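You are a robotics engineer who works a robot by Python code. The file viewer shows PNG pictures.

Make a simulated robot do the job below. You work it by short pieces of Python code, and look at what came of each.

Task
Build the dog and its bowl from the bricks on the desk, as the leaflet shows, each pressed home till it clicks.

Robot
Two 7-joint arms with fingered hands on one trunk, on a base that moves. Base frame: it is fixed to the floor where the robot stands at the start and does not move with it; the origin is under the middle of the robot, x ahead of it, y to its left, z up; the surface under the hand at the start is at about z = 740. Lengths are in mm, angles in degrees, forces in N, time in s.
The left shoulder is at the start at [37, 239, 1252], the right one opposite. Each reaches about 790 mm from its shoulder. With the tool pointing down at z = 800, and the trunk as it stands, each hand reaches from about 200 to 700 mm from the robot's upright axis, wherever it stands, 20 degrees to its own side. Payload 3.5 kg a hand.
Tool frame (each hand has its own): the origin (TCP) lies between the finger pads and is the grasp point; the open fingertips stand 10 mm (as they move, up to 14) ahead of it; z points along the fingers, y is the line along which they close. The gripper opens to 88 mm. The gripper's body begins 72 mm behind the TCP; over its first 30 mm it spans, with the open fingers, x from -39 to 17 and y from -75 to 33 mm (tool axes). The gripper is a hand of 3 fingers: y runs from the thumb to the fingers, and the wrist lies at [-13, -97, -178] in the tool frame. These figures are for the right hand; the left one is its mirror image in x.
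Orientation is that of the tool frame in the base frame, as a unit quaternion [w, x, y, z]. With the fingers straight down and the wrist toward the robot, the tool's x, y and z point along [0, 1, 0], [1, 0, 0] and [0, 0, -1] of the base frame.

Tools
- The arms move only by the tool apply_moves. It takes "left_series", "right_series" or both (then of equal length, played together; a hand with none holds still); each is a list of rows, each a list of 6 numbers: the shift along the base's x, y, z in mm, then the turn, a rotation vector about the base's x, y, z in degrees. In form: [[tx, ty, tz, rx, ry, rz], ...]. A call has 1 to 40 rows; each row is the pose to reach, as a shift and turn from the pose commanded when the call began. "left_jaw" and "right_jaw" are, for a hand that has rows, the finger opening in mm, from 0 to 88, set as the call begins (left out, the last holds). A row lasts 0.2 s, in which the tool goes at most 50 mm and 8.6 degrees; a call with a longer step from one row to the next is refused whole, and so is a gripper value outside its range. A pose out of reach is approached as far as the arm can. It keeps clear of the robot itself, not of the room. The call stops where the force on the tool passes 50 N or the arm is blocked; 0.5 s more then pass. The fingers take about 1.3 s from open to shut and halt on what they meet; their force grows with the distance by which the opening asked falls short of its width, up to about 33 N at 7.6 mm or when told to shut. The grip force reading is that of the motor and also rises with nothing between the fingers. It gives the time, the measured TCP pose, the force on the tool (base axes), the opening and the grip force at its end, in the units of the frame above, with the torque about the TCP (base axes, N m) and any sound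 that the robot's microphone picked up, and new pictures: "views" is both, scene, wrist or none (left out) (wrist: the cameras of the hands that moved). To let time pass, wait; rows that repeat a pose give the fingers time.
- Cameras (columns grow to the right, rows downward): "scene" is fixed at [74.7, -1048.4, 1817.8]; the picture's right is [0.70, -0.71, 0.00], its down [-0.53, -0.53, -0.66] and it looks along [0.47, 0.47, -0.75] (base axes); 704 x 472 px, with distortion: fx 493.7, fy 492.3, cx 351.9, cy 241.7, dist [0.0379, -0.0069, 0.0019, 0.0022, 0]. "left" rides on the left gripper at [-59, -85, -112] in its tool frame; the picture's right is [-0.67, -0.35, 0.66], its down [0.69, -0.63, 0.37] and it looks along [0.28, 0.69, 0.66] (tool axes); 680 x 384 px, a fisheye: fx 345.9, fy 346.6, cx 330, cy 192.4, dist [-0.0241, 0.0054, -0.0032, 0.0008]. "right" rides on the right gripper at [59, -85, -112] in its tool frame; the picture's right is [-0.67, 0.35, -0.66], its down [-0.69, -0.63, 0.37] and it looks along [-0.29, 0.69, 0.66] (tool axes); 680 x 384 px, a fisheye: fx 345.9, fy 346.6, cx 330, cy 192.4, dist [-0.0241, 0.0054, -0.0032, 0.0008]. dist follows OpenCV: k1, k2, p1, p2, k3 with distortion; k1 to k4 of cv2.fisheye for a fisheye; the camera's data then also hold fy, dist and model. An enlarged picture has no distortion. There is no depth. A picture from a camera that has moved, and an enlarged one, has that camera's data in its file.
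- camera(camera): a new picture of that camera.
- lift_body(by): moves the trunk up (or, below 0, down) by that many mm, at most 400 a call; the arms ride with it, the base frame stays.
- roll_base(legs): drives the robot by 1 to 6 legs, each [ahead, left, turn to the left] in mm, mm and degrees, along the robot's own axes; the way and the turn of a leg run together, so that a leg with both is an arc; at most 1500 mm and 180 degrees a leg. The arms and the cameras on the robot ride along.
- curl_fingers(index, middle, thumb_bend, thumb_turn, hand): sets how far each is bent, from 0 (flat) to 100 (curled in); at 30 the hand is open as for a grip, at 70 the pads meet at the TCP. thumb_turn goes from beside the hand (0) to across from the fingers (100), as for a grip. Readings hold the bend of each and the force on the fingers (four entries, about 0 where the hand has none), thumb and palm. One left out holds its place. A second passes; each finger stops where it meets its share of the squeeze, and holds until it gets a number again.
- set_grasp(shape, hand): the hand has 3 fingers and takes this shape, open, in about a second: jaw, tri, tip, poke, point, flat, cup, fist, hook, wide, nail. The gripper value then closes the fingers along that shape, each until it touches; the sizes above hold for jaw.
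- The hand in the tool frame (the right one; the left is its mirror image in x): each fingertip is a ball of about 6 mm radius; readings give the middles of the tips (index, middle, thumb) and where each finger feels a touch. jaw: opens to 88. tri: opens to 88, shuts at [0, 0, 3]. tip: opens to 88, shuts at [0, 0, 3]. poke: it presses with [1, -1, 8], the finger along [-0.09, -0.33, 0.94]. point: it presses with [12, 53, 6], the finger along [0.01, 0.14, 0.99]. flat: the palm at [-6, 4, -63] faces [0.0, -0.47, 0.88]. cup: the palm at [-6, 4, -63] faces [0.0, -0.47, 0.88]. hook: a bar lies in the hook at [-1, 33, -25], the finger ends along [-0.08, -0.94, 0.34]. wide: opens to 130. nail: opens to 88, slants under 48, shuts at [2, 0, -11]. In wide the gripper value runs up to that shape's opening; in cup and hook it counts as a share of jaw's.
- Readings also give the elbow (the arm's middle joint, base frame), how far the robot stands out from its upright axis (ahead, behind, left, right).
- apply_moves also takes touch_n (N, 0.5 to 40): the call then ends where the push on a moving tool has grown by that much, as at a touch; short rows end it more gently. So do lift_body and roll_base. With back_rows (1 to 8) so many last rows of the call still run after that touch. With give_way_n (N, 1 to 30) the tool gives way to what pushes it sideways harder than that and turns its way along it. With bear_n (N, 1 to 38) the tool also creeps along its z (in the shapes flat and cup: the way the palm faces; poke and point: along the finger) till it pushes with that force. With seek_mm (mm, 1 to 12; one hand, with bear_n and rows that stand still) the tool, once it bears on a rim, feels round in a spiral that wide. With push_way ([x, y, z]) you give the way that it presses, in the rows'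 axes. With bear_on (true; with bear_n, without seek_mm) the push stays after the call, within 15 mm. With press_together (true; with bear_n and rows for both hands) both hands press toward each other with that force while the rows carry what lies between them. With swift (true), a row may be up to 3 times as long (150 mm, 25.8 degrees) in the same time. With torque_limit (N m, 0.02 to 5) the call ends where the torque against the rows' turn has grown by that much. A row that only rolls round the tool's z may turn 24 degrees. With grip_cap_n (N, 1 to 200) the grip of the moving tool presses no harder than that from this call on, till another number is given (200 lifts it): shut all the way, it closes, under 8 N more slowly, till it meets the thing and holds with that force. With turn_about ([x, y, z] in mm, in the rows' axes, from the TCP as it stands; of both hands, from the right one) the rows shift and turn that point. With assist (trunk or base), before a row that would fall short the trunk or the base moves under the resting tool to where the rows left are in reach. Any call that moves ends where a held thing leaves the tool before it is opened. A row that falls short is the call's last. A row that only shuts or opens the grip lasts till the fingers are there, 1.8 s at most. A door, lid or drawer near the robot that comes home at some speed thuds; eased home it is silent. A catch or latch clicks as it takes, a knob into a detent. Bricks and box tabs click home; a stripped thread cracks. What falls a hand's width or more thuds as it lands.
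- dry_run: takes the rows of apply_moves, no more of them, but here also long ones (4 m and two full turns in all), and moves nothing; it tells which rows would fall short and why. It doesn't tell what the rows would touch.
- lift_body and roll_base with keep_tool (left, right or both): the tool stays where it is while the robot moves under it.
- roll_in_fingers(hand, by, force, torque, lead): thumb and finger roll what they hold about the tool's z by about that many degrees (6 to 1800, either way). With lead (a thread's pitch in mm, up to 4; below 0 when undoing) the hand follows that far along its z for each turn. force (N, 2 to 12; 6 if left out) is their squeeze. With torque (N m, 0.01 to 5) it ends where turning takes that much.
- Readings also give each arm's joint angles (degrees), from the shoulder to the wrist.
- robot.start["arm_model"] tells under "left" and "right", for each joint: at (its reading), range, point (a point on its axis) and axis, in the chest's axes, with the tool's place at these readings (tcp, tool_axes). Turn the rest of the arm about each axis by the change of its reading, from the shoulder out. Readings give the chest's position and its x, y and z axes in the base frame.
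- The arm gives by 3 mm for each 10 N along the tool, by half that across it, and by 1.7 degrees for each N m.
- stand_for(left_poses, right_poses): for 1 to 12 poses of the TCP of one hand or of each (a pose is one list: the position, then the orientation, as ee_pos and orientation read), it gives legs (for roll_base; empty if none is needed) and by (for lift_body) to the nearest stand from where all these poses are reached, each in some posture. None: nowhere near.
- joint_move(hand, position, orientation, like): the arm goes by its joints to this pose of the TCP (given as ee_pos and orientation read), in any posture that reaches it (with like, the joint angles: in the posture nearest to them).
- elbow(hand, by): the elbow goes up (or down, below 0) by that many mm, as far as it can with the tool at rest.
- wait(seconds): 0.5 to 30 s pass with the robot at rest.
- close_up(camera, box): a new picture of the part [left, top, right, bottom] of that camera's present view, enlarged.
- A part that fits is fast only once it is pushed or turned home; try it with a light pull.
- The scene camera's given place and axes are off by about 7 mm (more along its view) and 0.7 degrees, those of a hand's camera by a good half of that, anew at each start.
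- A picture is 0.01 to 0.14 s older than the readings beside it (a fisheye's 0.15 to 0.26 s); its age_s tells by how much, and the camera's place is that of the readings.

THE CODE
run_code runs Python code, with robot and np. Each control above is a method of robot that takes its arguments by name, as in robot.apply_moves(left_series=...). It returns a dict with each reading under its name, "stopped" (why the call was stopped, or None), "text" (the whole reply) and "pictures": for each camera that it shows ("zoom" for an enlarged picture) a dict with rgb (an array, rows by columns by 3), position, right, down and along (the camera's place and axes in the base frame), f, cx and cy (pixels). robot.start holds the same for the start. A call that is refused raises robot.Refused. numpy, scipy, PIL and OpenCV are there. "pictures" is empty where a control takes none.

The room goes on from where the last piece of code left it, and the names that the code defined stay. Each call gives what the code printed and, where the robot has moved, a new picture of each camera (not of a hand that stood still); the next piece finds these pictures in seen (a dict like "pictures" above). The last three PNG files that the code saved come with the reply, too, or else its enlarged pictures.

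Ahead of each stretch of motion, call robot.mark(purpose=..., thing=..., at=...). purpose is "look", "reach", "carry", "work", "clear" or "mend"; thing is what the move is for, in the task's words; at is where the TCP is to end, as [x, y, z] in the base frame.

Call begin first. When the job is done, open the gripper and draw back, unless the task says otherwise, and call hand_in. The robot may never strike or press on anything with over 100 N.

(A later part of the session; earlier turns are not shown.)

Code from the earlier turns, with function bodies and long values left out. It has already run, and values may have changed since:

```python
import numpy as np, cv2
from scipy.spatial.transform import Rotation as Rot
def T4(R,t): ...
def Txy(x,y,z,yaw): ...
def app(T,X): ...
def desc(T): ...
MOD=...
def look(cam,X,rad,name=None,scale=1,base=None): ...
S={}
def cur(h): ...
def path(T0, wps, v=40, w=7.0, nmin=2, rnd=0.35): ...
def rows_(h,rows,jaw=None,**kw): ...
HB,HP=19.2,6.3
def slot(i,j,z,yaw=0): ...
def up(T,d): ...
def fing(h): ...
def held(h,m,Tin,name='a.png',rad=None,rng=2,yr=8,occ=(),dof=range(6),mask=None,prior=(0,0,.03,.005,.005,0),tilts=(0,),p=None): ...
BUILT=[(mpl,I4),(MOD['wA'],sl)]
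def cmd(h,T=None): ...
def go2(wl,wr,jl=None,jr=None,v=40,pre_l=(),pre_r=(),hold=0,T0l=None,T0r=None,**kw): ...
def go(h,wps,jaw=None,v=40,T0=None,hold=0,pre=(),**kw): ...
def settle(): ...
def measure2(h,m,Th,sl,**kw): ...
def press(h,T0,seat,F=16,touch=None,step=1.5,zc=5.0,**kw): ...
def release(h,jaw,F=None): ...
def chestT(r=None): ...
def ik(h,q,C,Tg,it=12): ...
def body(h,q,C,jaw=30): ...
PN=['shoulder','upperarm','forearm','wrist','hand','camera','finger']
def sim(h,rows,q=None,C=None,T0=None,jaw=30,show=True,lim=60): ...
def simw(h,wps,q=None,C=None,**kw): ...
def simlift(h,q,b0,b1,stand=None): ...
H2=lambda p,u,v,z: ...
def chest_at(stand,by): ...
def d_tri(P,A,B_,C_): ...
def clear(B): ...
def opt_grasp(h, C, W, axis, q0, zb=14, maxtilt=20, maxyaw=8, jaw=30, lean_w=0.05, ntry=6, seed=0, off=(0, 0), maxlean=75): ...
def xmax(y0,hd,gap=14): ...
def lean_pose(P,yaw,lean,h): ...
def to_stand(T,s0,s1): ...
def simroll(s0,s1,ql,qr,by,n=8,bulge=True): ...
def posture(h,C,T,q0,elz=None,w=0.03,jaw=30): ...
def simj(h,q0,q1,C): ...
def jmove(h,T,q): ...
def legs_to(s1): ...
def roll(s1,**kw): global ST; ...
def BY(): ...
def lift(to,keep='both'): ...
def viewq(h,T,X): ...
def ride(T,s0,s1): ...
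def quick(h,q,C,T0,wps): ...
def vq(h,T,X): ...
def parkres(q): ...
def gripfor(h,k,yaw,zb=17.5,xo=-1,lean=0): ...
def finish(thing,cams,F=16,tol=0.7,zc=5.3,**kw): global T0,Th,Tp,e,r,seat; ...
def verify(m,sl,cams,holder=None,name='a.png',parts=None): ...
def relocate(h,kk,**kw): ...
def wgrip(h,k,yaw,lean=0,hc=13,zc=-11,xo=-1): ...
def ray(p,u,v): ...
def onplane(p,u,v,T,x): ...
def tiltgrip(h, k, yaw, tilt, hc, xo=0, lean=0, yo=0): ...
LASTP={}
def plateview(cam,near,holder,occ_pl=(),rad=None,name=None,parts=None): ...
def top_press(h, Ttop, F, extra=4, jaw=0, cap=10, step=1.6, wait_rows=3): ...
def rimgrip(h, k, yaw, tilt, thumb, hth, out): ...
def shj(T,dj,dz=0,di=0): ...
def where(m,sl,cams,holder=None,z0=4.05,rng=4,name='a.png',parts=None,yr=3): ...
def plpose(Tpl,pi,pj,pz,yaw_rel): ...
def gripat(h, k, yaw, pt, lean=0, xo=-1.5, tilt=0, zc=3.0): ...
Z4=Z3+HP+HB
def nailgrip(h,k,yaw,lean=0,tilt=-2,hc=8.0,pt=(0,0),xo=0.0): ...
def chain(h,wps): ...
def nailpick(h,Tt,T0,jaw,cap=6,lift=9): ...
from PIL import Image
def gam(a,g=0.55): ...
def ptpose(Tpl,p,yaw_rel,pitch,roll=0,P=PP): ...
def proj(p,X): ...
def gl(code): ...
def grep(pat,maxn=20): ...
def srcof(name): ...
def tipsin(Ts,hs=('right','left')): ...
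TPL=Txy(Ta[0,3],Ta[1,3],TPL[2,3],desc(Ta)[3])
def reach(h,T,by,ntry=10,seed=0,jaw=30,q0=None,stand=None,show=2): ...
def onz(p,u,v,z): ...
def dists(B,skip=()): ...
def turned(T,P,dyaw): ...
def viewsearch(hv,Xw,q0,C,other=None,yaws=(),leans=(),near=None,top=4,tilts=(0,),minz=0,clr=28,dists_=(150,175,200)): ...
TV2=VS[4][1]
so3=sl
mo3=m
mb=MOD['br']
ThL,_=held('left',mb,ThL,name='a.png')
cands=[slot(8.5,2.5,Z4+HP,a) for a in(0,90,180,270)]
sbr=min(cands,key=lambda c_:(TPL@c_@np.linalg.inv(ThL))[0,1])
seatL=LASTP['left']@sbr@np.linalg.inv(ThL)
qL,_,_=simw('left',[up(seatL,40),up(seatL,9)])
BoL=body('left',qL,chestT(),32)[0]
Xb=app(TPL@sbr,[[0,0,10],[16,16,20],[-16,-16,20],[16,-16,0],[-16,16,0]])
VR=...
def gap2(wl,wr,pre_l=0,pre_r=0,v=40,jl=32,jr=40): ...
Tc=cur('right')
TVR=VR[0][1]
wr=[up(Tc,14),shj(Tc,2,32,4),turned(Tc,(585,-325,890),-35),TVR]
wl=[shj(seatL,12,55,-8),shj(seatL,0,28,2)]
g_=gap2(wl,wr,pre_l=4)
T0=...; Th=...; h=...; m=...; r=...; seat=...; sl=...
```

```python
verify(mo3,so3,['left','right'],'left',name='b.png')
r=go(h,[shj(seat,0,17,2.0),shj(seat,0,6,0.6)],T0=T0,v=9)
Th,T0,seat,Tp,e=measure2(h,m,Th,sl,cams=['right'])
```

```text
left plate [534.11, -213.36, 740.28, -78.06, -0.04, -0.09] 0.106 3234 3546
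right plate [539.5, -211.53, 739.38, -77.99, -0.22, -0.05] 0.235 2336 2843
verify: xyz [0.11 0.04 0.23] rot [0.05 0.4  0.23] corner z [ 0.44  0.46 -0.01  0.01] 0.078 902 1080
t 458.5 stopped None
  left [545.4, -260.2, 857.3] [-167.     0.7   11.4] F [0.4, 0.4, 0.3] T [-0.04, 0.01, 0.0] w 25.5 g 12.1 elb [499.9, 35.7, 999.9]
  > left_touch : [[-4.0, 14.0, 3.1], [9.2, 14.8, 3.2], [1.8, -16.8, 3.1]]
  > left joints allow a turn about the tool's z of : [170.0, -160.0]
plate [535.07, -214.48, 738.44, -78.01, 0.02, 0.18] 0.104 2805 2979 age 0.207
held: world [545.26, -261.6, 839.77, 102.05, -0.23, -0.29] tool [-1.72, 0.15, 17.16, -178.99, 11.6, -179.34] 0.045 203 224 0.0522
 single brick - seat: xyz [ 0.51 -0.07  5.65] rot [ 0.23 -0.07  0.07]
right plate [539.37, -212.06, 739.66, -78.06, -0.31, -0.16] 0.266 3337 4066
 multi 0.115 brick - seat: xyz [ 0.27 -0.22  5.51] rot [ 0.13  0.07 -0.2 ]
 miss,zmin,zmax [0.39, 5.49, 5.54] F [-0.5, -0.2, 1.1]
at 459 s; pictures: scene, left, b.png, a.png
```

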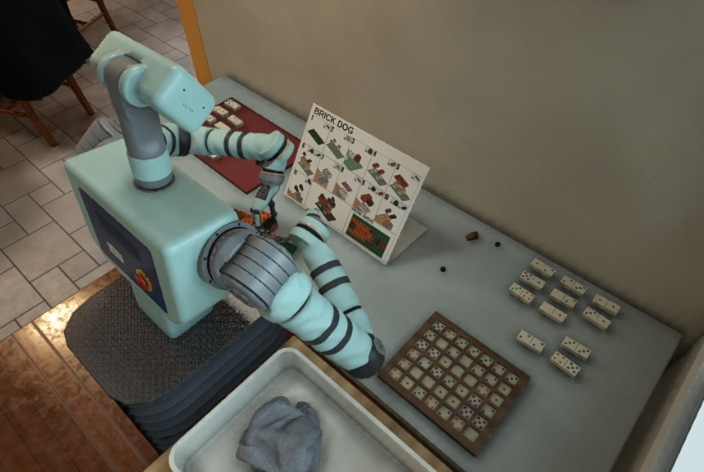

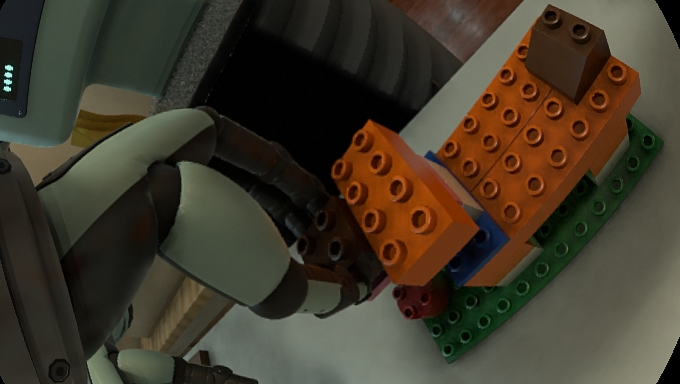

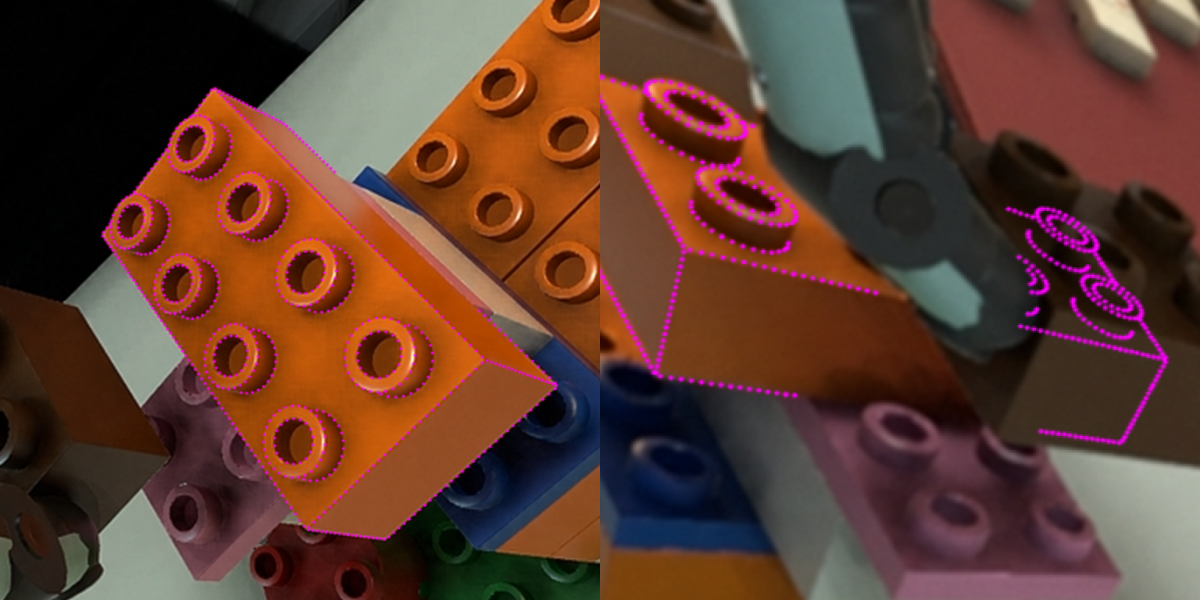

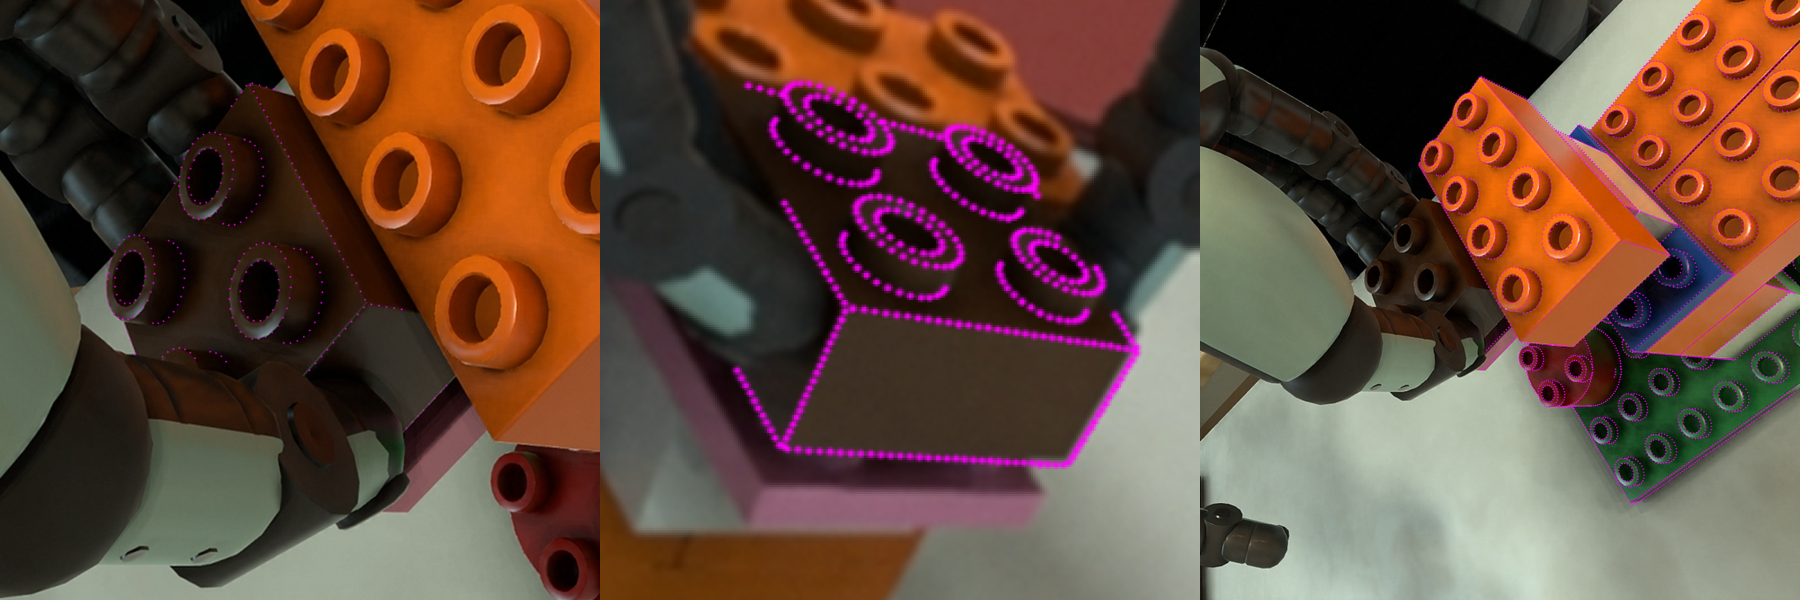

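```python
robot.mark(purpose='work',thing='seat the brown 2x2 brick on its studs',at=[float(v) for v in seat[:3,3]])
r=press(h,T0,seat,F=-1.5,touch=6,step=1.0);print(r.get('heard'))
Th,T0,seat,Tp,e=measure2(h,m,Th,sl,cams=['right']);fing(h)
```

```text
t 461.5 stopped stopped in row 8 (left hand): the force on the tool changed by as much as was asked; the commanded pose now lies on the row's line, as far along as the tool got
  left [547.0, -259.4, 853.6] [-166.5    0.7   11.4] F [-0.1, -1.2, 1.0] T [0.01, 0.0, -0.02] w 27.0 g 12.2 elb [495.0, 37.7, 996.3]
  > left_touch : [[-4.1, 12.7, 2.9], [9.3, 13.8, 3.2], [-0.4, -17.2, 1.5]]
  > left joints allow a turn about the tool's z of : [170.0, -180.0]
  > stopped in row 8 (left hand) : the force on the tool changed by as much as was asked; the commanded pose now lies on the row's line, as far along as the tool got
None
plate [533.89, -213.33, 741.46, -77.79, 0.1, 0.14] 0.108 2740 2928 age 0.21
held: world [544.35, -260.37, 839.89, 102.79, -0.34, -0.71] tool [-1.87, -0.11, 16.56, -179.32, 11.66, -179.91] 0.045 193 212 0.0512
 single brick - seat: xyz [0.5  0.08 2.81] rot [ 0.35 -0.51  0.58]
right plate [539.56, -211.42, 739.93, -77.79, -0.29, -0.12] 0.287 3396 4165
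 multi 0.146 brick - seat: xyz [0.29 0.   2.72] rot [ 0.29 -0.46  0.25]
 miss,zmin,zmax [0.33, 2.63, 2.82] F [-0.2, -0.8, 1.3]
  tips [[-4.4, 16.6, 3.2], [8.5, 18.2, 2.8], [-0.3, -21.0, 2.2]] touch [[-4.0, 14.1, 3.7], [9.6, 13.7, 2.6], [0.6, -17.1, 1.8]] ff [7.8, 4.1, 0.0, 0.0, 12.1, 0.1] bend [60.0, 59.0, 56.0, 100.0]
at 462 s; pictures: scene, left, a.png
```

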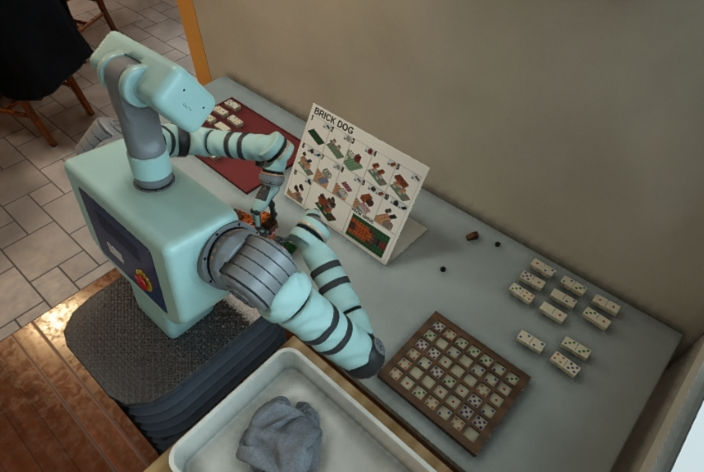

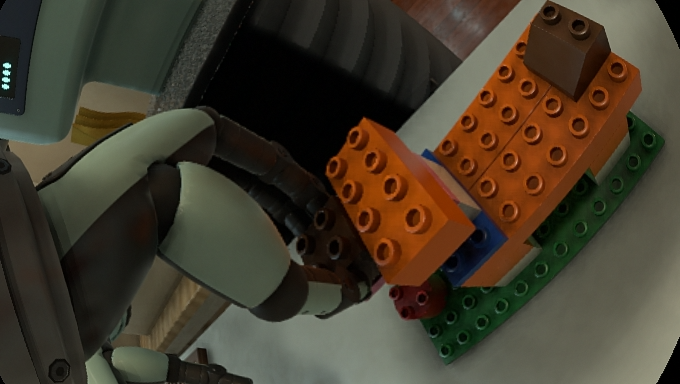

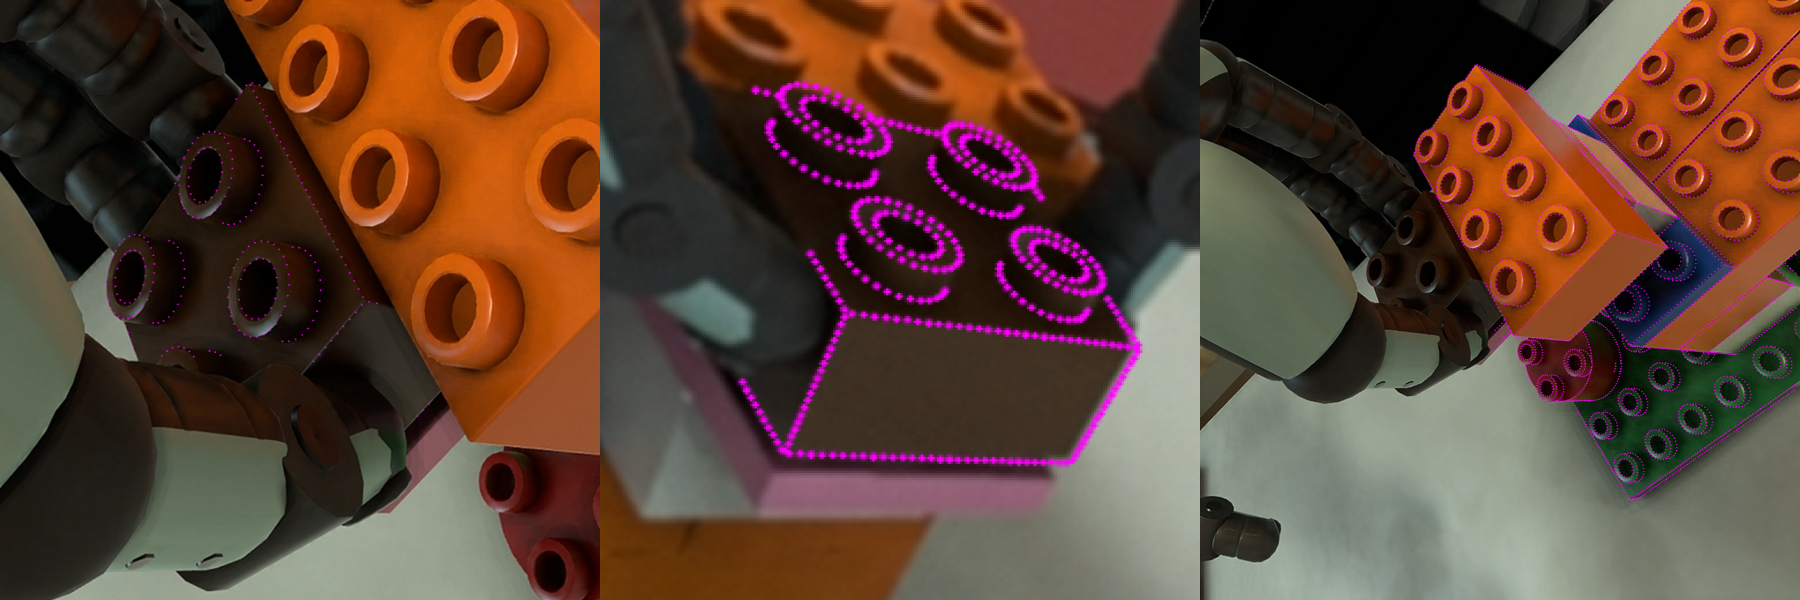

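```python
TL=Tp.copy();TRr=LASTP['right'].copy();Z5=Z4+HP+HB
def ptool(Tpl,p,yaw_rel,lean,h_,P,tilt=0):
    T=lean_pose((0,0,0),desc(Tpl)[3]+yaw_rel,lean,h_);T[:3,:3]=T[:3,:3]@Rot.from_rotvec([np.radians(tilt),0,0]).as_matrix();T[:3,3]=app(Tpl,p)-T[:3,:3]@np.array(P,float);return T
TLp=ptool(TL,[14,0,Z5+4.05],-90,0,'left',[0,-0.5,10.9])
qL,_,_=simw('left',[up(cur('left'),22),up(TLp,8),TLp],jaw=0);BL=body('left',qL,chestT(),0)[0]
for yr_,ln in((90,20),(90,30),(110,25),(120,25),(75,25)):
    TRp=ptool(TRr,[48,0,Z5+2.7],yr_,ln,'right',[-13.5,10,10.8]);qR,_,_=simw('right',[up(TRp,15),TRp],jaw=0);BR=body('right',qR,chestT(),0)[0]
    D_=np.linalg.norm(BL[:,None,:3]-BR[None,:,:3],axis=2)-BL[:,None,3]-BR[None,:,3];i_,j_=np.unravel_index(D_.argmin(),D_.shape)
    print(yr_,ln,'gap',D_.min().round(),PN[int(BL[i_,4])],PN[int(BR[j_,4])],'non-finger',D_[BL[:,4]<6][:,BR[:,4]<6].min().round())
```

```text
left ikerr 0.1 elbow [ 519.   44. 1039.] wrist [ 633. -219. 1049.] q [  57.   43.  -60.  112.  143. -120.  -51.] {'build': (2, 'finger')}
right ikerr 0.1 elbow [ 359. -553.  867.] wrist [ 459. -343. 1035.] q [  15.   -1.  -54.  127.   26. -115.   90.] {'bin': (-38, 'upperarm'), 'cart': (38, 'upperarm'), 'build': (5, 'finger')}
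90 20 gap -3.0 finger finger non-finger -1.0
right ikerr 0.1 elbow [ 355. -585.  864.] wrist [ 465. -372. 1022.] q [  13.    5.  -51.  129.   28. -102.   89.] {'bin': (-50, 'upperarm'), 'cart': (35, 'upperarm'), 'build': (7, 'finger')}
90 30 gap -0.0 finger finger non-finger 15.0
right ikerr 0.1 elbow [ 426. -618.  885.] wrist [ 502. -381. 1029.] q [ 25.  13. -50. 128.  48. -99.  80.] {'bin': (16, 'upperarm'), 'cart': (56, 'upperarm'), 'build': (7, 'finger')}
110 25 gap -3.0 finger finger non-finger 5.0
right ikerr 0.1 elbow [ 458. -637.  902.] wrist [ 524. -388. 1029.] q [ 31.  18. -51. 126.  57. -93.  72.] {'bin': (28, 'upperarm'), 'build': (8, 'finger')}
120 25 gap -2.0 finger finger non-finger 3.0
right ikerr 0.1 elbow [ 316. -533.  866.] wrist [ 439. -331. 1029.] q [   7.   -6.  -56.  126.   10. -111.   97.] {'bin': (-50, 'upperarm'), 'cart': (34, 'upperarm'), 'build': (5, 'finger')}
75 25 gap -5.0 finger finger non-finger 7.0
at 462 s; pictures: none, as the robot has not moved
```

```python
def twopt(Tpl,tl,dz=0,xf=22.5,op=8,y=-1):
    # fingers' nails at plate x=xf on the stud tops, thumb toward +i, lower by the tilt
    return ptool(Tpl,[xf,y,Z5+4.3+dz],180,0,'right',[0,op/2+10,10.9],tilt=-tl)
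T2=twopt(TRr,4);print('thumb nail in plate',app(np.linalg.inv(TRr)@T2,[0,-15,10.9]).round(1),'Z5',Z5)
wl=[up(cur('left'),12),shj(cur('left'),3,34,-3),TV2];wr=[turned(TVR,(585,-320,890),25),up(T2,16)]
simw('left',wl,jaw=42);simw('right',wr+[T2],jaw=8);gap2(wl,wr,pre_r=6,jl=42,jr=20);chain('right',wr+[T2])
```

```text
thumb nail in plate [ 51.4  -1.  117. ] Z5 114.89999999999999
left ikerr 0.2 elbow [392. 115. 992.] wrist [ 654.    2. 1030.] q [ 27.  52. -20. 104. 132. -79. -52.] {'build': (4, 'finger')}
right ikerr 0.2 elbow [ 573. -637. 1009.] wrist [ 582. -351. 1040.] q [ 59.  27. -66. 113.  85. -69.   9.] {'bin': (31, 'upperarm'), 'build': (1, 'finger')}
gaps [77, 91, 94, 91, 90, 91, 91, 86, 84, 87, 89, 90, 86, 81, 79, 78, 78]
every row is in reach
at 462 s; pictures: scene
```

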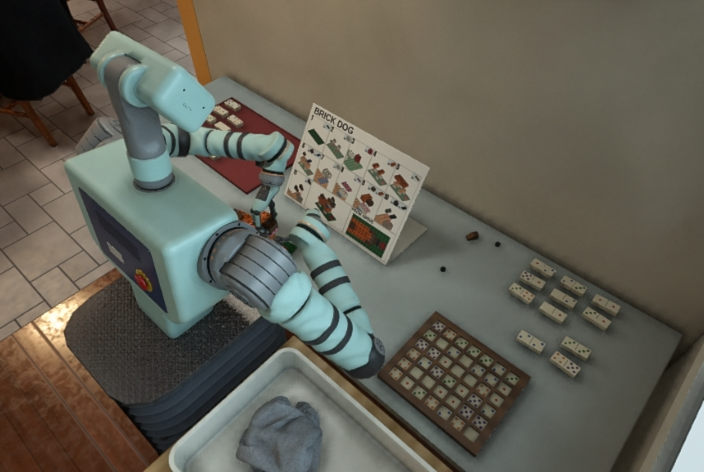

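```python
robot.mark(purpose='clear',thing='brown 2x2 brick (snout)',at=[float(v) for v in TV2[:3,3]])
r=rows_('left',[[0,0,0.3],[0,0,0.6],[0,0,1]],jaw=42)
robot.mark(purpose='reach',thing='head and snout bricks, to press them home',at=[float(v) for v in T2[:3,3]])
wl=[up(cur('left'),12),shj(cur('left'),3,34,-3),TV2];wr=[turned(TVR,(585,-320,890),25),up(T2,13)]
r=go2(wl,wr,pre_r=[[0,0,0]]*4,jr=8);settle();fing('right')
h='right'
Bp,Ts=where(mb,sbr,['right','left'],'right',z0=2.7,name='a.png')
print('tips in plate',app(np.linalg.inv(Ts[0][1])@Ts[0][0]['tool'],np.array(S['right_fingertips'])).round(1).tolist())
```

```text
t 463.6 stopped None
  left [546.5, -259.2, 853.9] [-166.5    0.8   11.4] F [1.1, 0.4, 0.2] T [0.0, -0.02, -0.02] w 41.4 g 0.2 elb [495.0, 37.7, 996.3]
  > left joints allow a turn about the tool's z of : [170.0, -170.0]
t 467.5 stopped None
  left [661.1, -161.1, 909.8] [-94.9 -24.7  11.1] F [0.3, -0.4, 0.0] T [-0.01, -0.01, 0.04] w 41.4 g 0.1 elb [390.8, 116.2, 992.1]
  right [547.8, -247.2, 883.2] [101.9  -4.2   0. ] F [0.1, -1.1, -0.7] T [-0.03, 0.0, 0.0] w 7.6 g 0.2 elb [580.3, -638.5, 1016.4]
  > left joints allow a turn about the tool's z of : [200.0, -140.0]
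  > right joints allow a turn about the tool's z of : [100.0, -250.0]
  tips [[5.0, 10.1, 3.5], [-9.0, 9.9, 3.0], [0.3, -9.8, 3.0]] touch [[4.5, 15.2, 3.1], [-9.5, 14.1, 3.0], [0.6, -18.6, 3.8]] ff [0.1, 0.0, 0.0, 0.0, 0.0, 0.1] bend [66.0, 67.0, 66.0, 100.0]
right plate [539.24, -212.8, 740.22, -77.63, -0.06, 0.03] 0.17 3998 4637
left plate [537.42, -215.09, 741.99, -77.76, -0.22, -0.0] 0.126 3109 3312
where: plate-frame offset [-0.19  0.38  2.69] rot [1.14 0.61 0.1 ] corner z [2.84 2.21 3.18 2.55] 0.103 507 581
tips in plate [[26.6, -2.4, 139.4], [27.0, 11.6, 139.9], [46.5, 2.1, 138.5]]
at 468 s; pictures: scene, right, left, a.png
```

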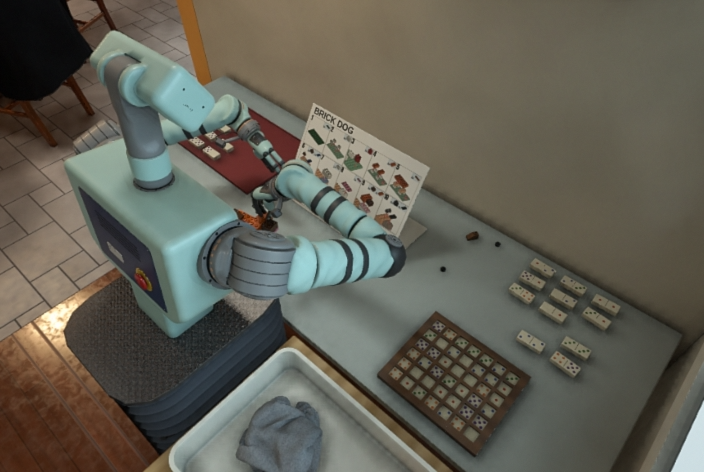

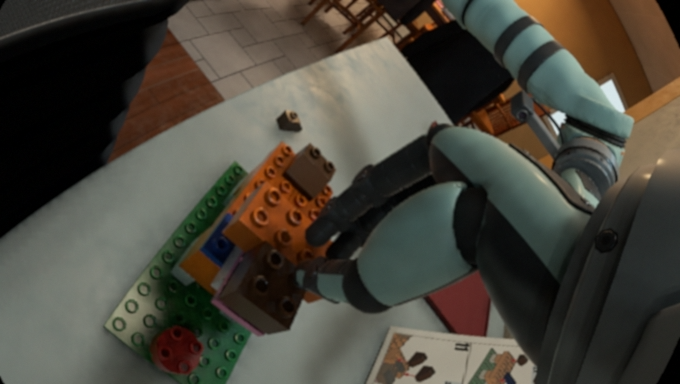

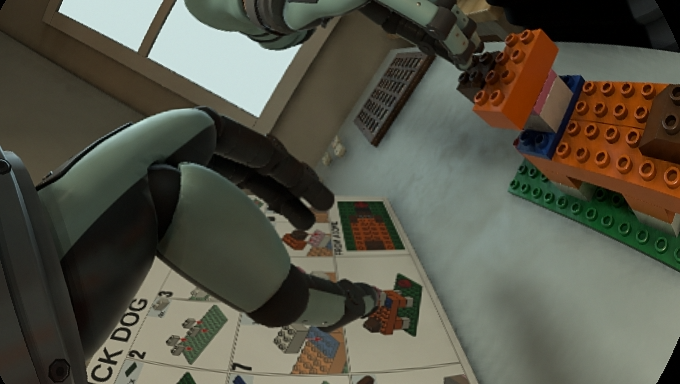

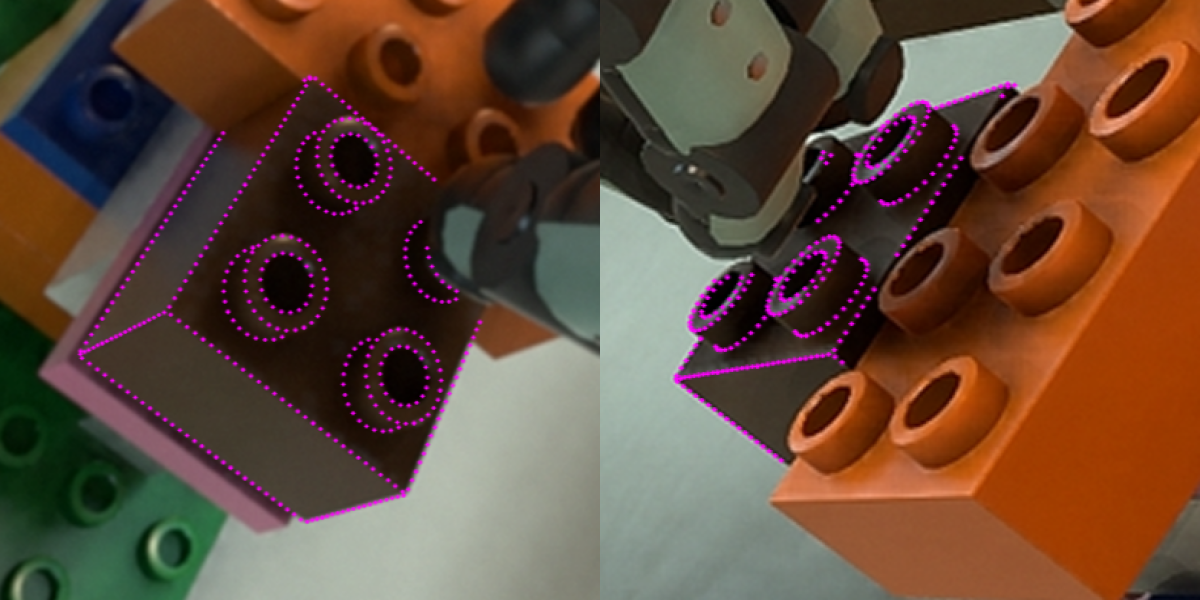

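```python
TRr=Ts[0][1];T0=Ts[0][0]['tool']
def rel(T,T0): return [*(T[:3,3]-T0[:3,3]),*Rot.from_matrix(T[:3,:3]@T0[:3,:3].T).as_rotvec(degrees=True)]
seq=[(4,8),(4,4),(4,2),(4,0.5)]+[(4+4.5*min(1,i/9),0.5-1.6*i) for i in range(1,12)]
rows=[rel(twopt(TRr,tl,dz),T0) for tl,dz in seq]
robot.mark(purpose='work',thing='press home: head and snout bricks',at=[float(v) for v in twopt(TRr,8)[:3,3]])
r=rows_(h,rows,touch_n=36);print(r.get('heard'));fing(h)
Bp,Ts=where(mb,sbr,['right','left'],'right',z0=1.0,name='a.png');verify(mo3,so3,['right','left'],'right',name='b.png');
```

```text
t 471.6 stopped stopped in row 15 (right hand): the force on the tool changed by as much as was asked; the commanded pose now lies on the row's line, as far along as the tool got
  right [544.9, -248.0, 867.3] [102.4  -8.5  -0. ] F [1.2, 0.2, 4.7] T [0.0, 0.03, -0.03] w 7.9 g 0.0 elb [563.7, -651.0, 999.9]
  > right_touch : [[9.1, 11.0, 9.6], [-7.9, 9.1, 9.7], None]
  > right joints allow a turn about the tool's z of : [100.0, -240.0]
  > heard : click
  > stopped in row 15 (right hand) : the force on the tool changed by as much as was asked; the commanded pose now lies on the row's line, as far along as the tool got
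click
  tips [[5.9, 11.5, 3.8], [-8.6, 11.1, 3.3], [-0.9, -12.1, 3.0]] touch [[9.1, 11.0, 9.6], [-7.9, 9.1, 9.7], None] ff [1.5, 2.4, 0.0, 0.0, 0.1, 0.0] bend [65.0, 66.0, 67.0, 100.0]
right plate [538.58, -210.98, 739.58, -77.54, -0.03, 0.28] 0.173 3835 4487
left plate [536.78, -215.28, 742.58, -77.72, -0.24, 0.03] 0.12 2980 3255
where: plate-frame offset [-0.19  0.24 -0.06] rot [-0.1   0.32  0.01] corner z [-0.18 -0.12 -0.    0.05] 0.067 282 324
right plate [538.61, -211.21, 739.91, -77.57, -0.12, 0.2] 0.12 3084 3691
left plate [536.72, -215.66, 742.16, -77.65, -0.28, 0.07] 0.104 2908 3107
verify: xyz [0.06 0.35 0.33] rot [-0.06  0.71  0.16] corner z [ 0.74  0.71 -0.05 -0.08] 0.083 843 897
at 472 s; pictures: scene, right, a.png, b.png
```

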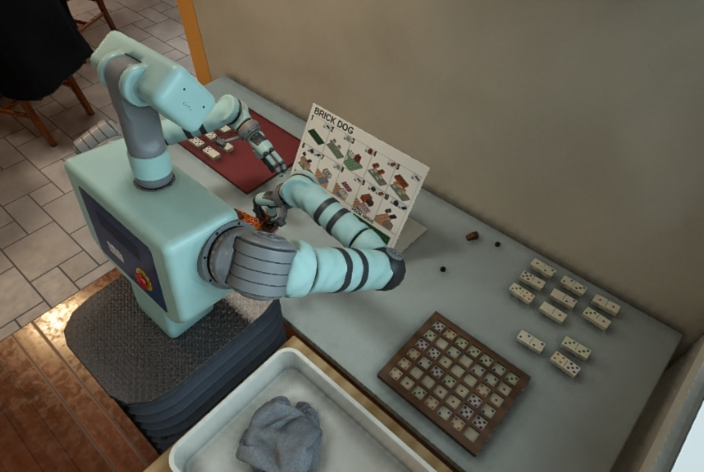

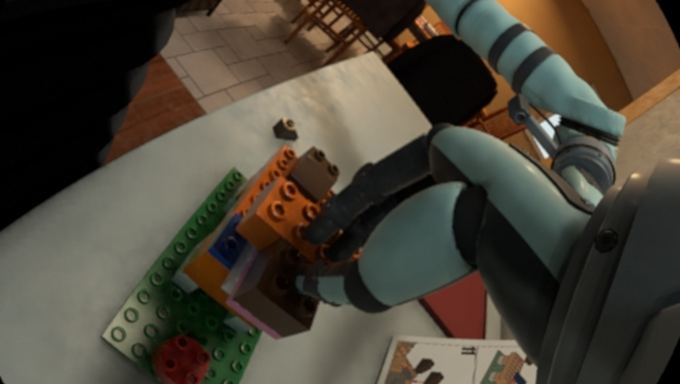

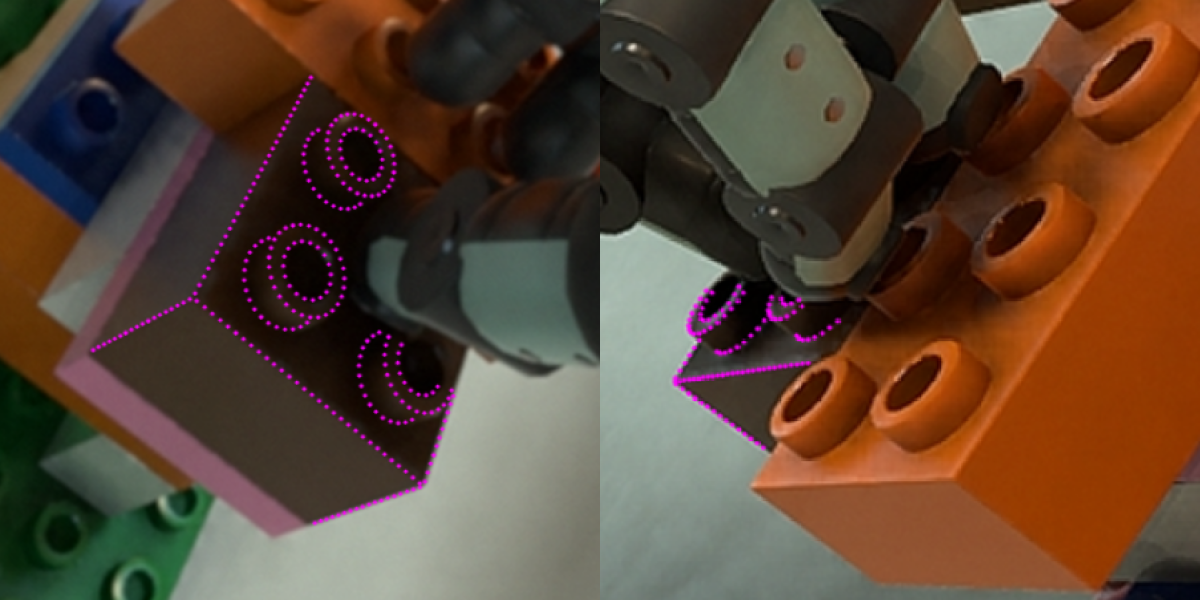

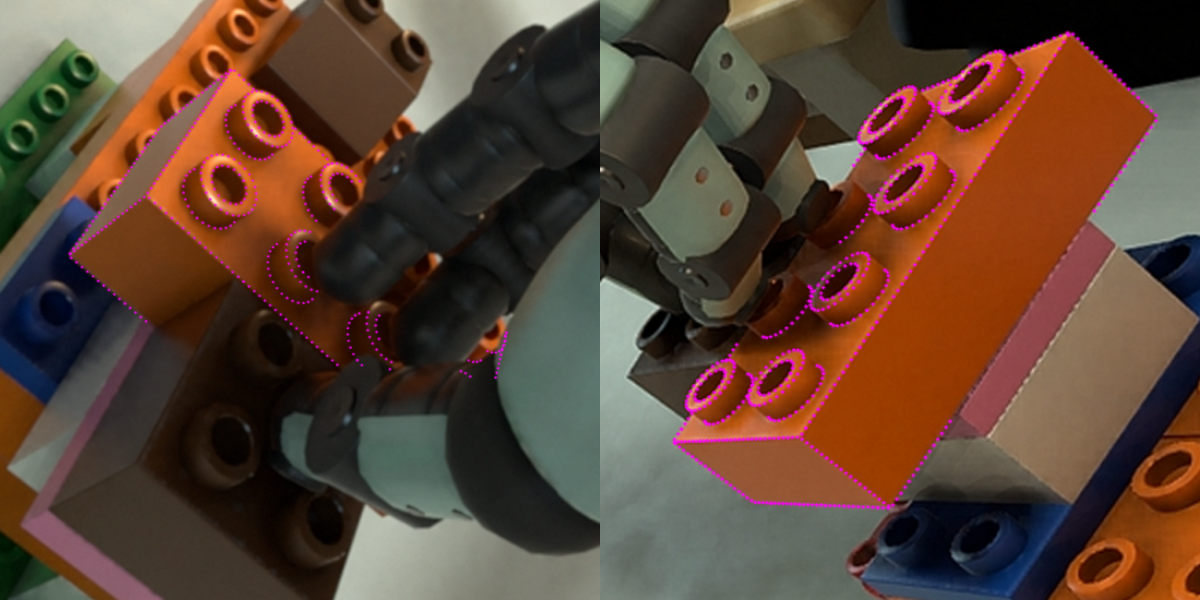

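```python
print([l for l in r['text'].split('\n') if 'heard' in l or 'click' in l],r['heard'])
BUILT.append((mb,sbr))
pl_=look('left',app(LASTP['left'],[0,0,Z4+HP]),26);pr_=look('right',app(LASTP['right'],[24,-16,Z4+HP]),26)
Image.fromarray(np.hstack([gam(pl_['rgb'],.7),gam(pr_['rgb'],.6)])).save('a.png')
for cams in(['right'],['left'],['left','right']): verify(mo3,so3,cams,'right',name=None)
```

```text
['heard: click'] click
right plate [538.62, -211.14, 739.82, -77.56, -0.07, 0.19] 0.122 3320 3744
verify: xyz [0.02 0.06 0.54] rot [-0.61  1.06  0.22] corner z [ 1.3   0.96  0.12 -0.21] 0.075 293 335
left plate [536.71, -215.69, 742.14, -77.63, -0.28, 0.06] 0.106 2993 3198
verify: xyz [0.12 0.46 0.32] rot [0.08 0.68 0.15] corner z [ 0.67  0.72 -0.08 -0.04] 0.078 526 538
left plate [536.71, -215.69, 742.15, -77.63, -0.28, 0.05] 0.106 2988 3198
right plate [538.62, -211.14, 739.81, -77.56, -0.07, 0.19] 0.122 3298 3743
verify: xyz [0.07 0.29 0.37] rot [-0.05  0.72  0.12] corner z [ 0.78  0.75 -0.01 -0.04] 0.087 822 876
at 472 s; pictures: a.png
```

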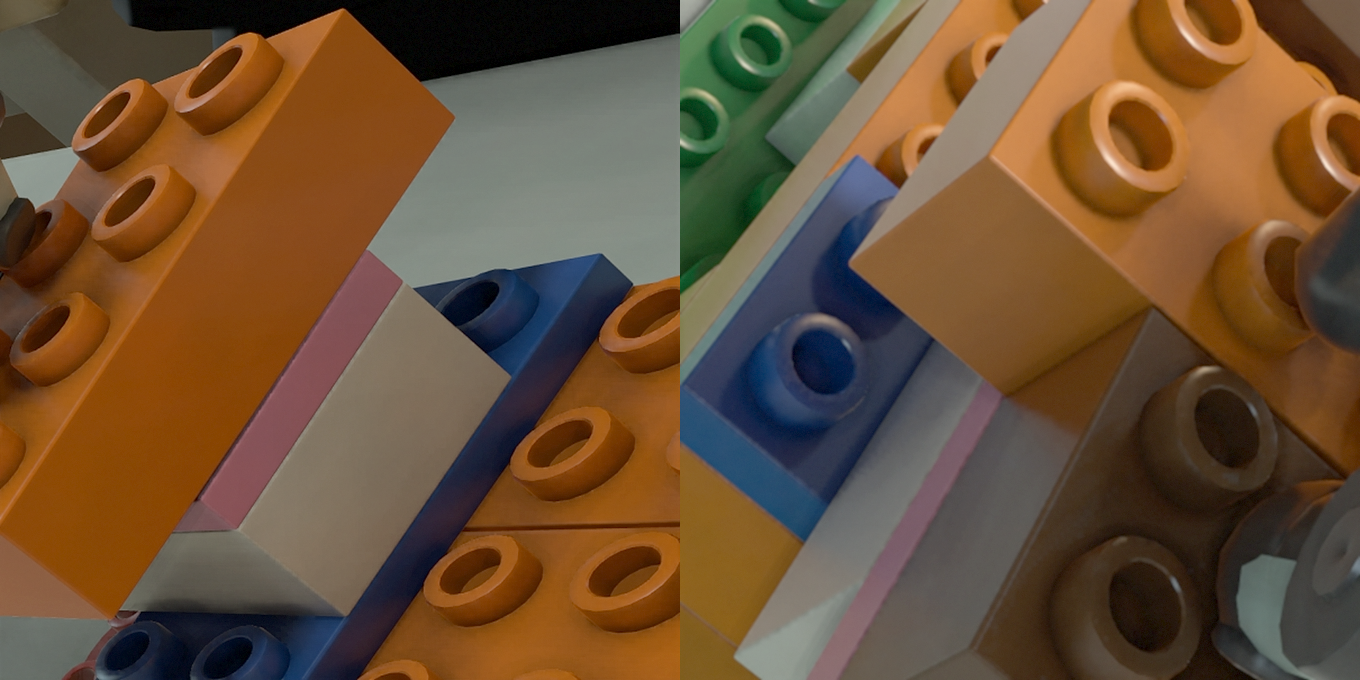

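```python
p_,TRr=plateview('right',(TPL@so3)[:3,3],'right');T0=p_['tool']
thumb_=np.array([0.3,-10,3.])
def thumbpose(Tpl,x,y,zs,tl=5,yr=180,th=thumb_,h_='right'): return ptool(Tpl,[x,y,zs+7.8],yr,0,h_,th,tilt=-tl)
Tt=thumbpose(TRr,14.5,1.2,Z5+0.3)
Tmid=T0.copy();Tmid[2,3]+=8
rows=[[0,0,4],rel(shj(Tmid,0,0,-5),T0),rel(shj(Tt,0,10,8),T0),rel(up(Tt,8),T0),rel(up(Tt,5),T0)]+[rel(up(Tt,3-1.6*i),T0) for i in range(11)]
robot.mark(purpose='work',thing='press home: orange 2x4 brick (head)',at=[float(v) for v in Tt[:3,3]])
r=rows_(h,rows,touch_n=26);print(r.get('heard'));fing(h)
verify(mo3,so3,['left','right'],'right',name='b.png');p_,TRr=plateview('right',(TPL@so3)[:3,3],'right')
print('tips in plate',app(np.linalg.inv(TRr)@p_['tool'],np.array(S['right_fingertips'])).round(1).tolist())
```

```text
right plate [538.59, -211.1, 739.77, -77.55, -0.07, 0.21] 0.143 3946 4611
t 475.9 stopped stopped in row 15 (right hand): the force on the tool changed by as much as was asked; the commanded pose now lies on the row's line, as far along as the tool got
  right [539.5, -215.7, 866.1] [102.8  -5.    0. ] F [0.9, 0.1, 4.3] T [-0.02, -0.01, 0.0] w 6.6 g 0.0 elb [575.1, -609.8, 1010.4]
  > right_touch : [None, None, [4.5, -13.7, 9.7]]
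  > right joints allow a turn about the tool's z of : [90.0, -240.0]
  > heard : click
  > stopped in row 15 (right hand) : the force on the tool changed by as much as was asked; the commanded pose now lies on the row's line, as far along as the tool got
click
  tips [[5.3, 10.7, 4.3], [-9.5, 10.0, 2.9], [1.1, -11.1, 2.4]] touch [None, None, [4.5, -13.7, 9.7]] ff [0.0, 0.1, 0.0, 0.0, 3.9, 0.0] bend [66.0, 67.0, 67.0, 100.0]
left plate [536.88, -215.62, 742.02, -77.64, -0.28, 0.07] 0.106 3018 3249
right plate [539.62, -212.09, 739.47, -77.63, 0.15, -0.04] 0.128 3293 3847
verify: xyz [0.14 0.27 0.19] rot [ 0.15 -0.12  0.04] corner z [0.08 0.17 0.21 0.3 ] 0.096 713 760
right plate [539.63, -212.1, 739.44, -77.64, 0.14, -0.01] 0.147 4060 4736
tips in plate [[-5.9, -4.0, 123.8], [-5.2, 10.8, 125.1], [16.0, 0.4, 123.9]]
at 476 s; pictures: scene, right, b.png
```

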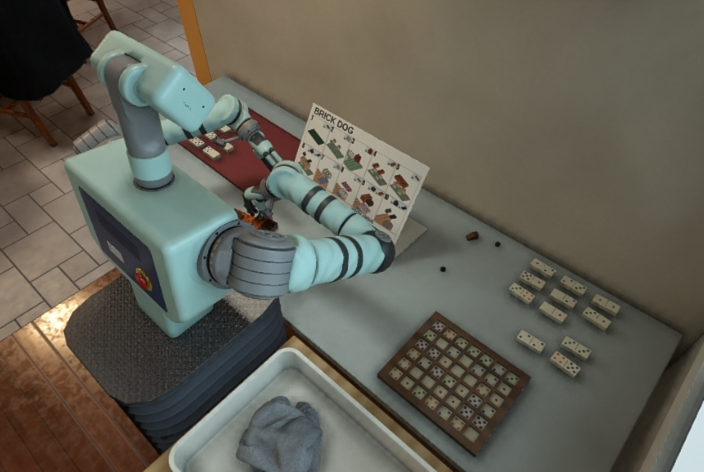

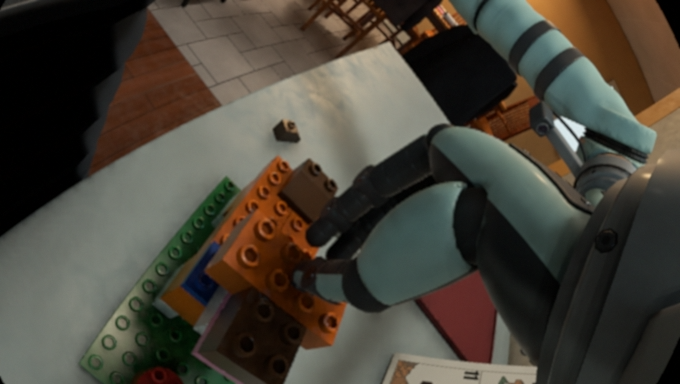

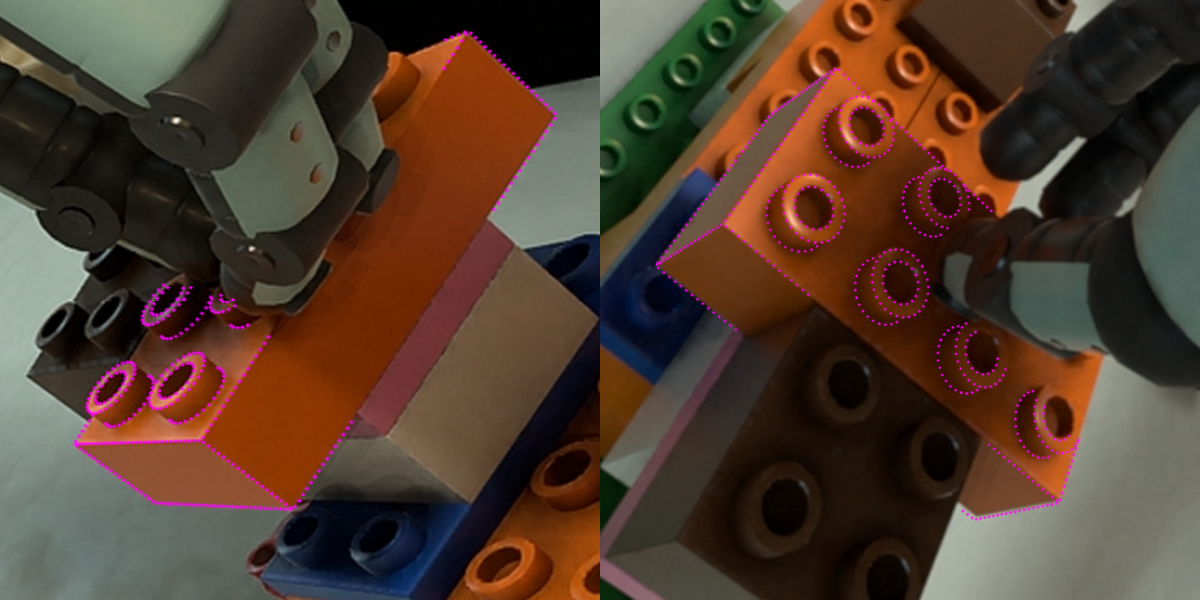

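```python
TPL=Txy(539.0,-213.0,TPL[2,3],-77.6)
pL=look('left',(780,-180,810),60);Image.fromarray(pL['rgb']).save('a.png')
pS=robot.close_up(camera='scene',box=[285,150,400,230])['pictures']['zoom']['rgb'];Image.fromarray(pS).save('b.png')
SKIP=['tile'];mt=MOD['tile'];print(mt.nx,mt.ny,mt.kind,MOD['e1'].kind)
TgL,TtL=nailgrip('left','tile',-74.5,lean=0)
qL,_,_=simw('left',[up(TtL,30),TtL],jaw=26)
stile=max([slot(9,2.5,Z5,a) for a in(90,270)],key=lambda c_:-(TPL@c_@np.linalg.inv(TgL))[1,1]);seatL=TPL@stile@np.linalg.inv(TgL)
print(seatL[:3,3].round(1),np.degrees(np.arctan2(seatL[1,1],seatL[0,1])).round(1))
qL2,_,_=simw('left',[up(TtL,60),shj(seatL,10,45,-20),up(seatL,12)],q=qL,jaw=16);BoL=body('left',qL2,chestT(),16)[0]
Xb=app(TPL@stile,[[0,0,6],[16,8,6],[-16,-8,6],[16,-8,0],[-16,8,0]])
VR=viewsearch('right',Xb,np.array([50,25,-62,115,70,-80,40.]),chestT(),BoL,yaws=(20,45,70,95),leans=(5,20),tilts=(0,-15,-28),top=10)
```

```text
2 1 tile round
left ikerr 0.1 elbow [372. 110. 973.] wrist [640.  26. 910.] q [ 22.  50. -30.  90. 106. -71. -45.] {'leaflet': (40, 'finger'), 'desk': (53, 'hand'), 'tray': (20, 'finger')}
[ 551.3 -268.9  852.1] -77.6
left ikerr 0.1 elbow [420.  87. 976.] wrist [ 542. -166. 1038.] q [ 32.  46. -45. 133.  81. -80.  14.] {'leaflet': (42, 'finger'), 'desk': (59, 'hand'), 'tray': (27, 'finger'), 'build': (-6, 'finger')}
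[ 617. -364.  871.] [ 28.  41. -48. 133.  41. -72.  56.] (45, 5, -15, 140, 90, 180, 35, 69, 57, np.float64(71.0))
[ 651. -328.  871.] [ 41.  40. -49. 115.  72. -57.  16.] (70, 5, -15, 140, 90, 180, 35, 73, 61, np.float64(96.0))
[ 667. -280.  871.] [ 53.  30. -51.  93. 106. -66. -20.] (95, 5, -15, 140, 90, 180, 35, 72, 68, np.float64(121.0))
[ 596. -340.  838.] [ 44.  40. -54. 112.  90. -69.  23.] (70, 20, 0, 260, 90, 180, 36, 44, 35, np.float64(90.0))
[ 623. -314.  838.] [ 56.  30. -58.  90. 115. -81.  -5.] (95, 20, 0, 260, 90, 180, 36, 40, 39, np.float64(115.0))
[ 591. -358.  844.] [ 34.  42. -50. 125.  65. -72.  56.] (45, 20, 0, 200, 90, 180, 38, 57, 51, np.float64(77.0))
[ 626. -333.  844.] [ 48.  37. -53. 105.  94. -70.  20.] (70, 20, 0, 200, 90, 180, 38, 54, 49, np.float64(102.0))
[ 646. -295.  844.] [ 60.  26. -57.  82. 117. -83.  -7.] (95, 20, 0, 200, 90, 180, 38, 52, 51, np.float64(127.0))
[ 643. -274.  879.] [ 46.  28. -46.  90. 120. -65. -24.] (95, 20, -28, 140, 190, 180, 32, 44, 41, np.float64(116.0))
[ 576. -382.  845.] [ 22.  39. -47. 136.  45. -88.  86.] (20, 20, 0, 140, 90, 180, 39, 35, 67, np.float64(64.0))
at 476 s; pictures: a.png, b.png
```

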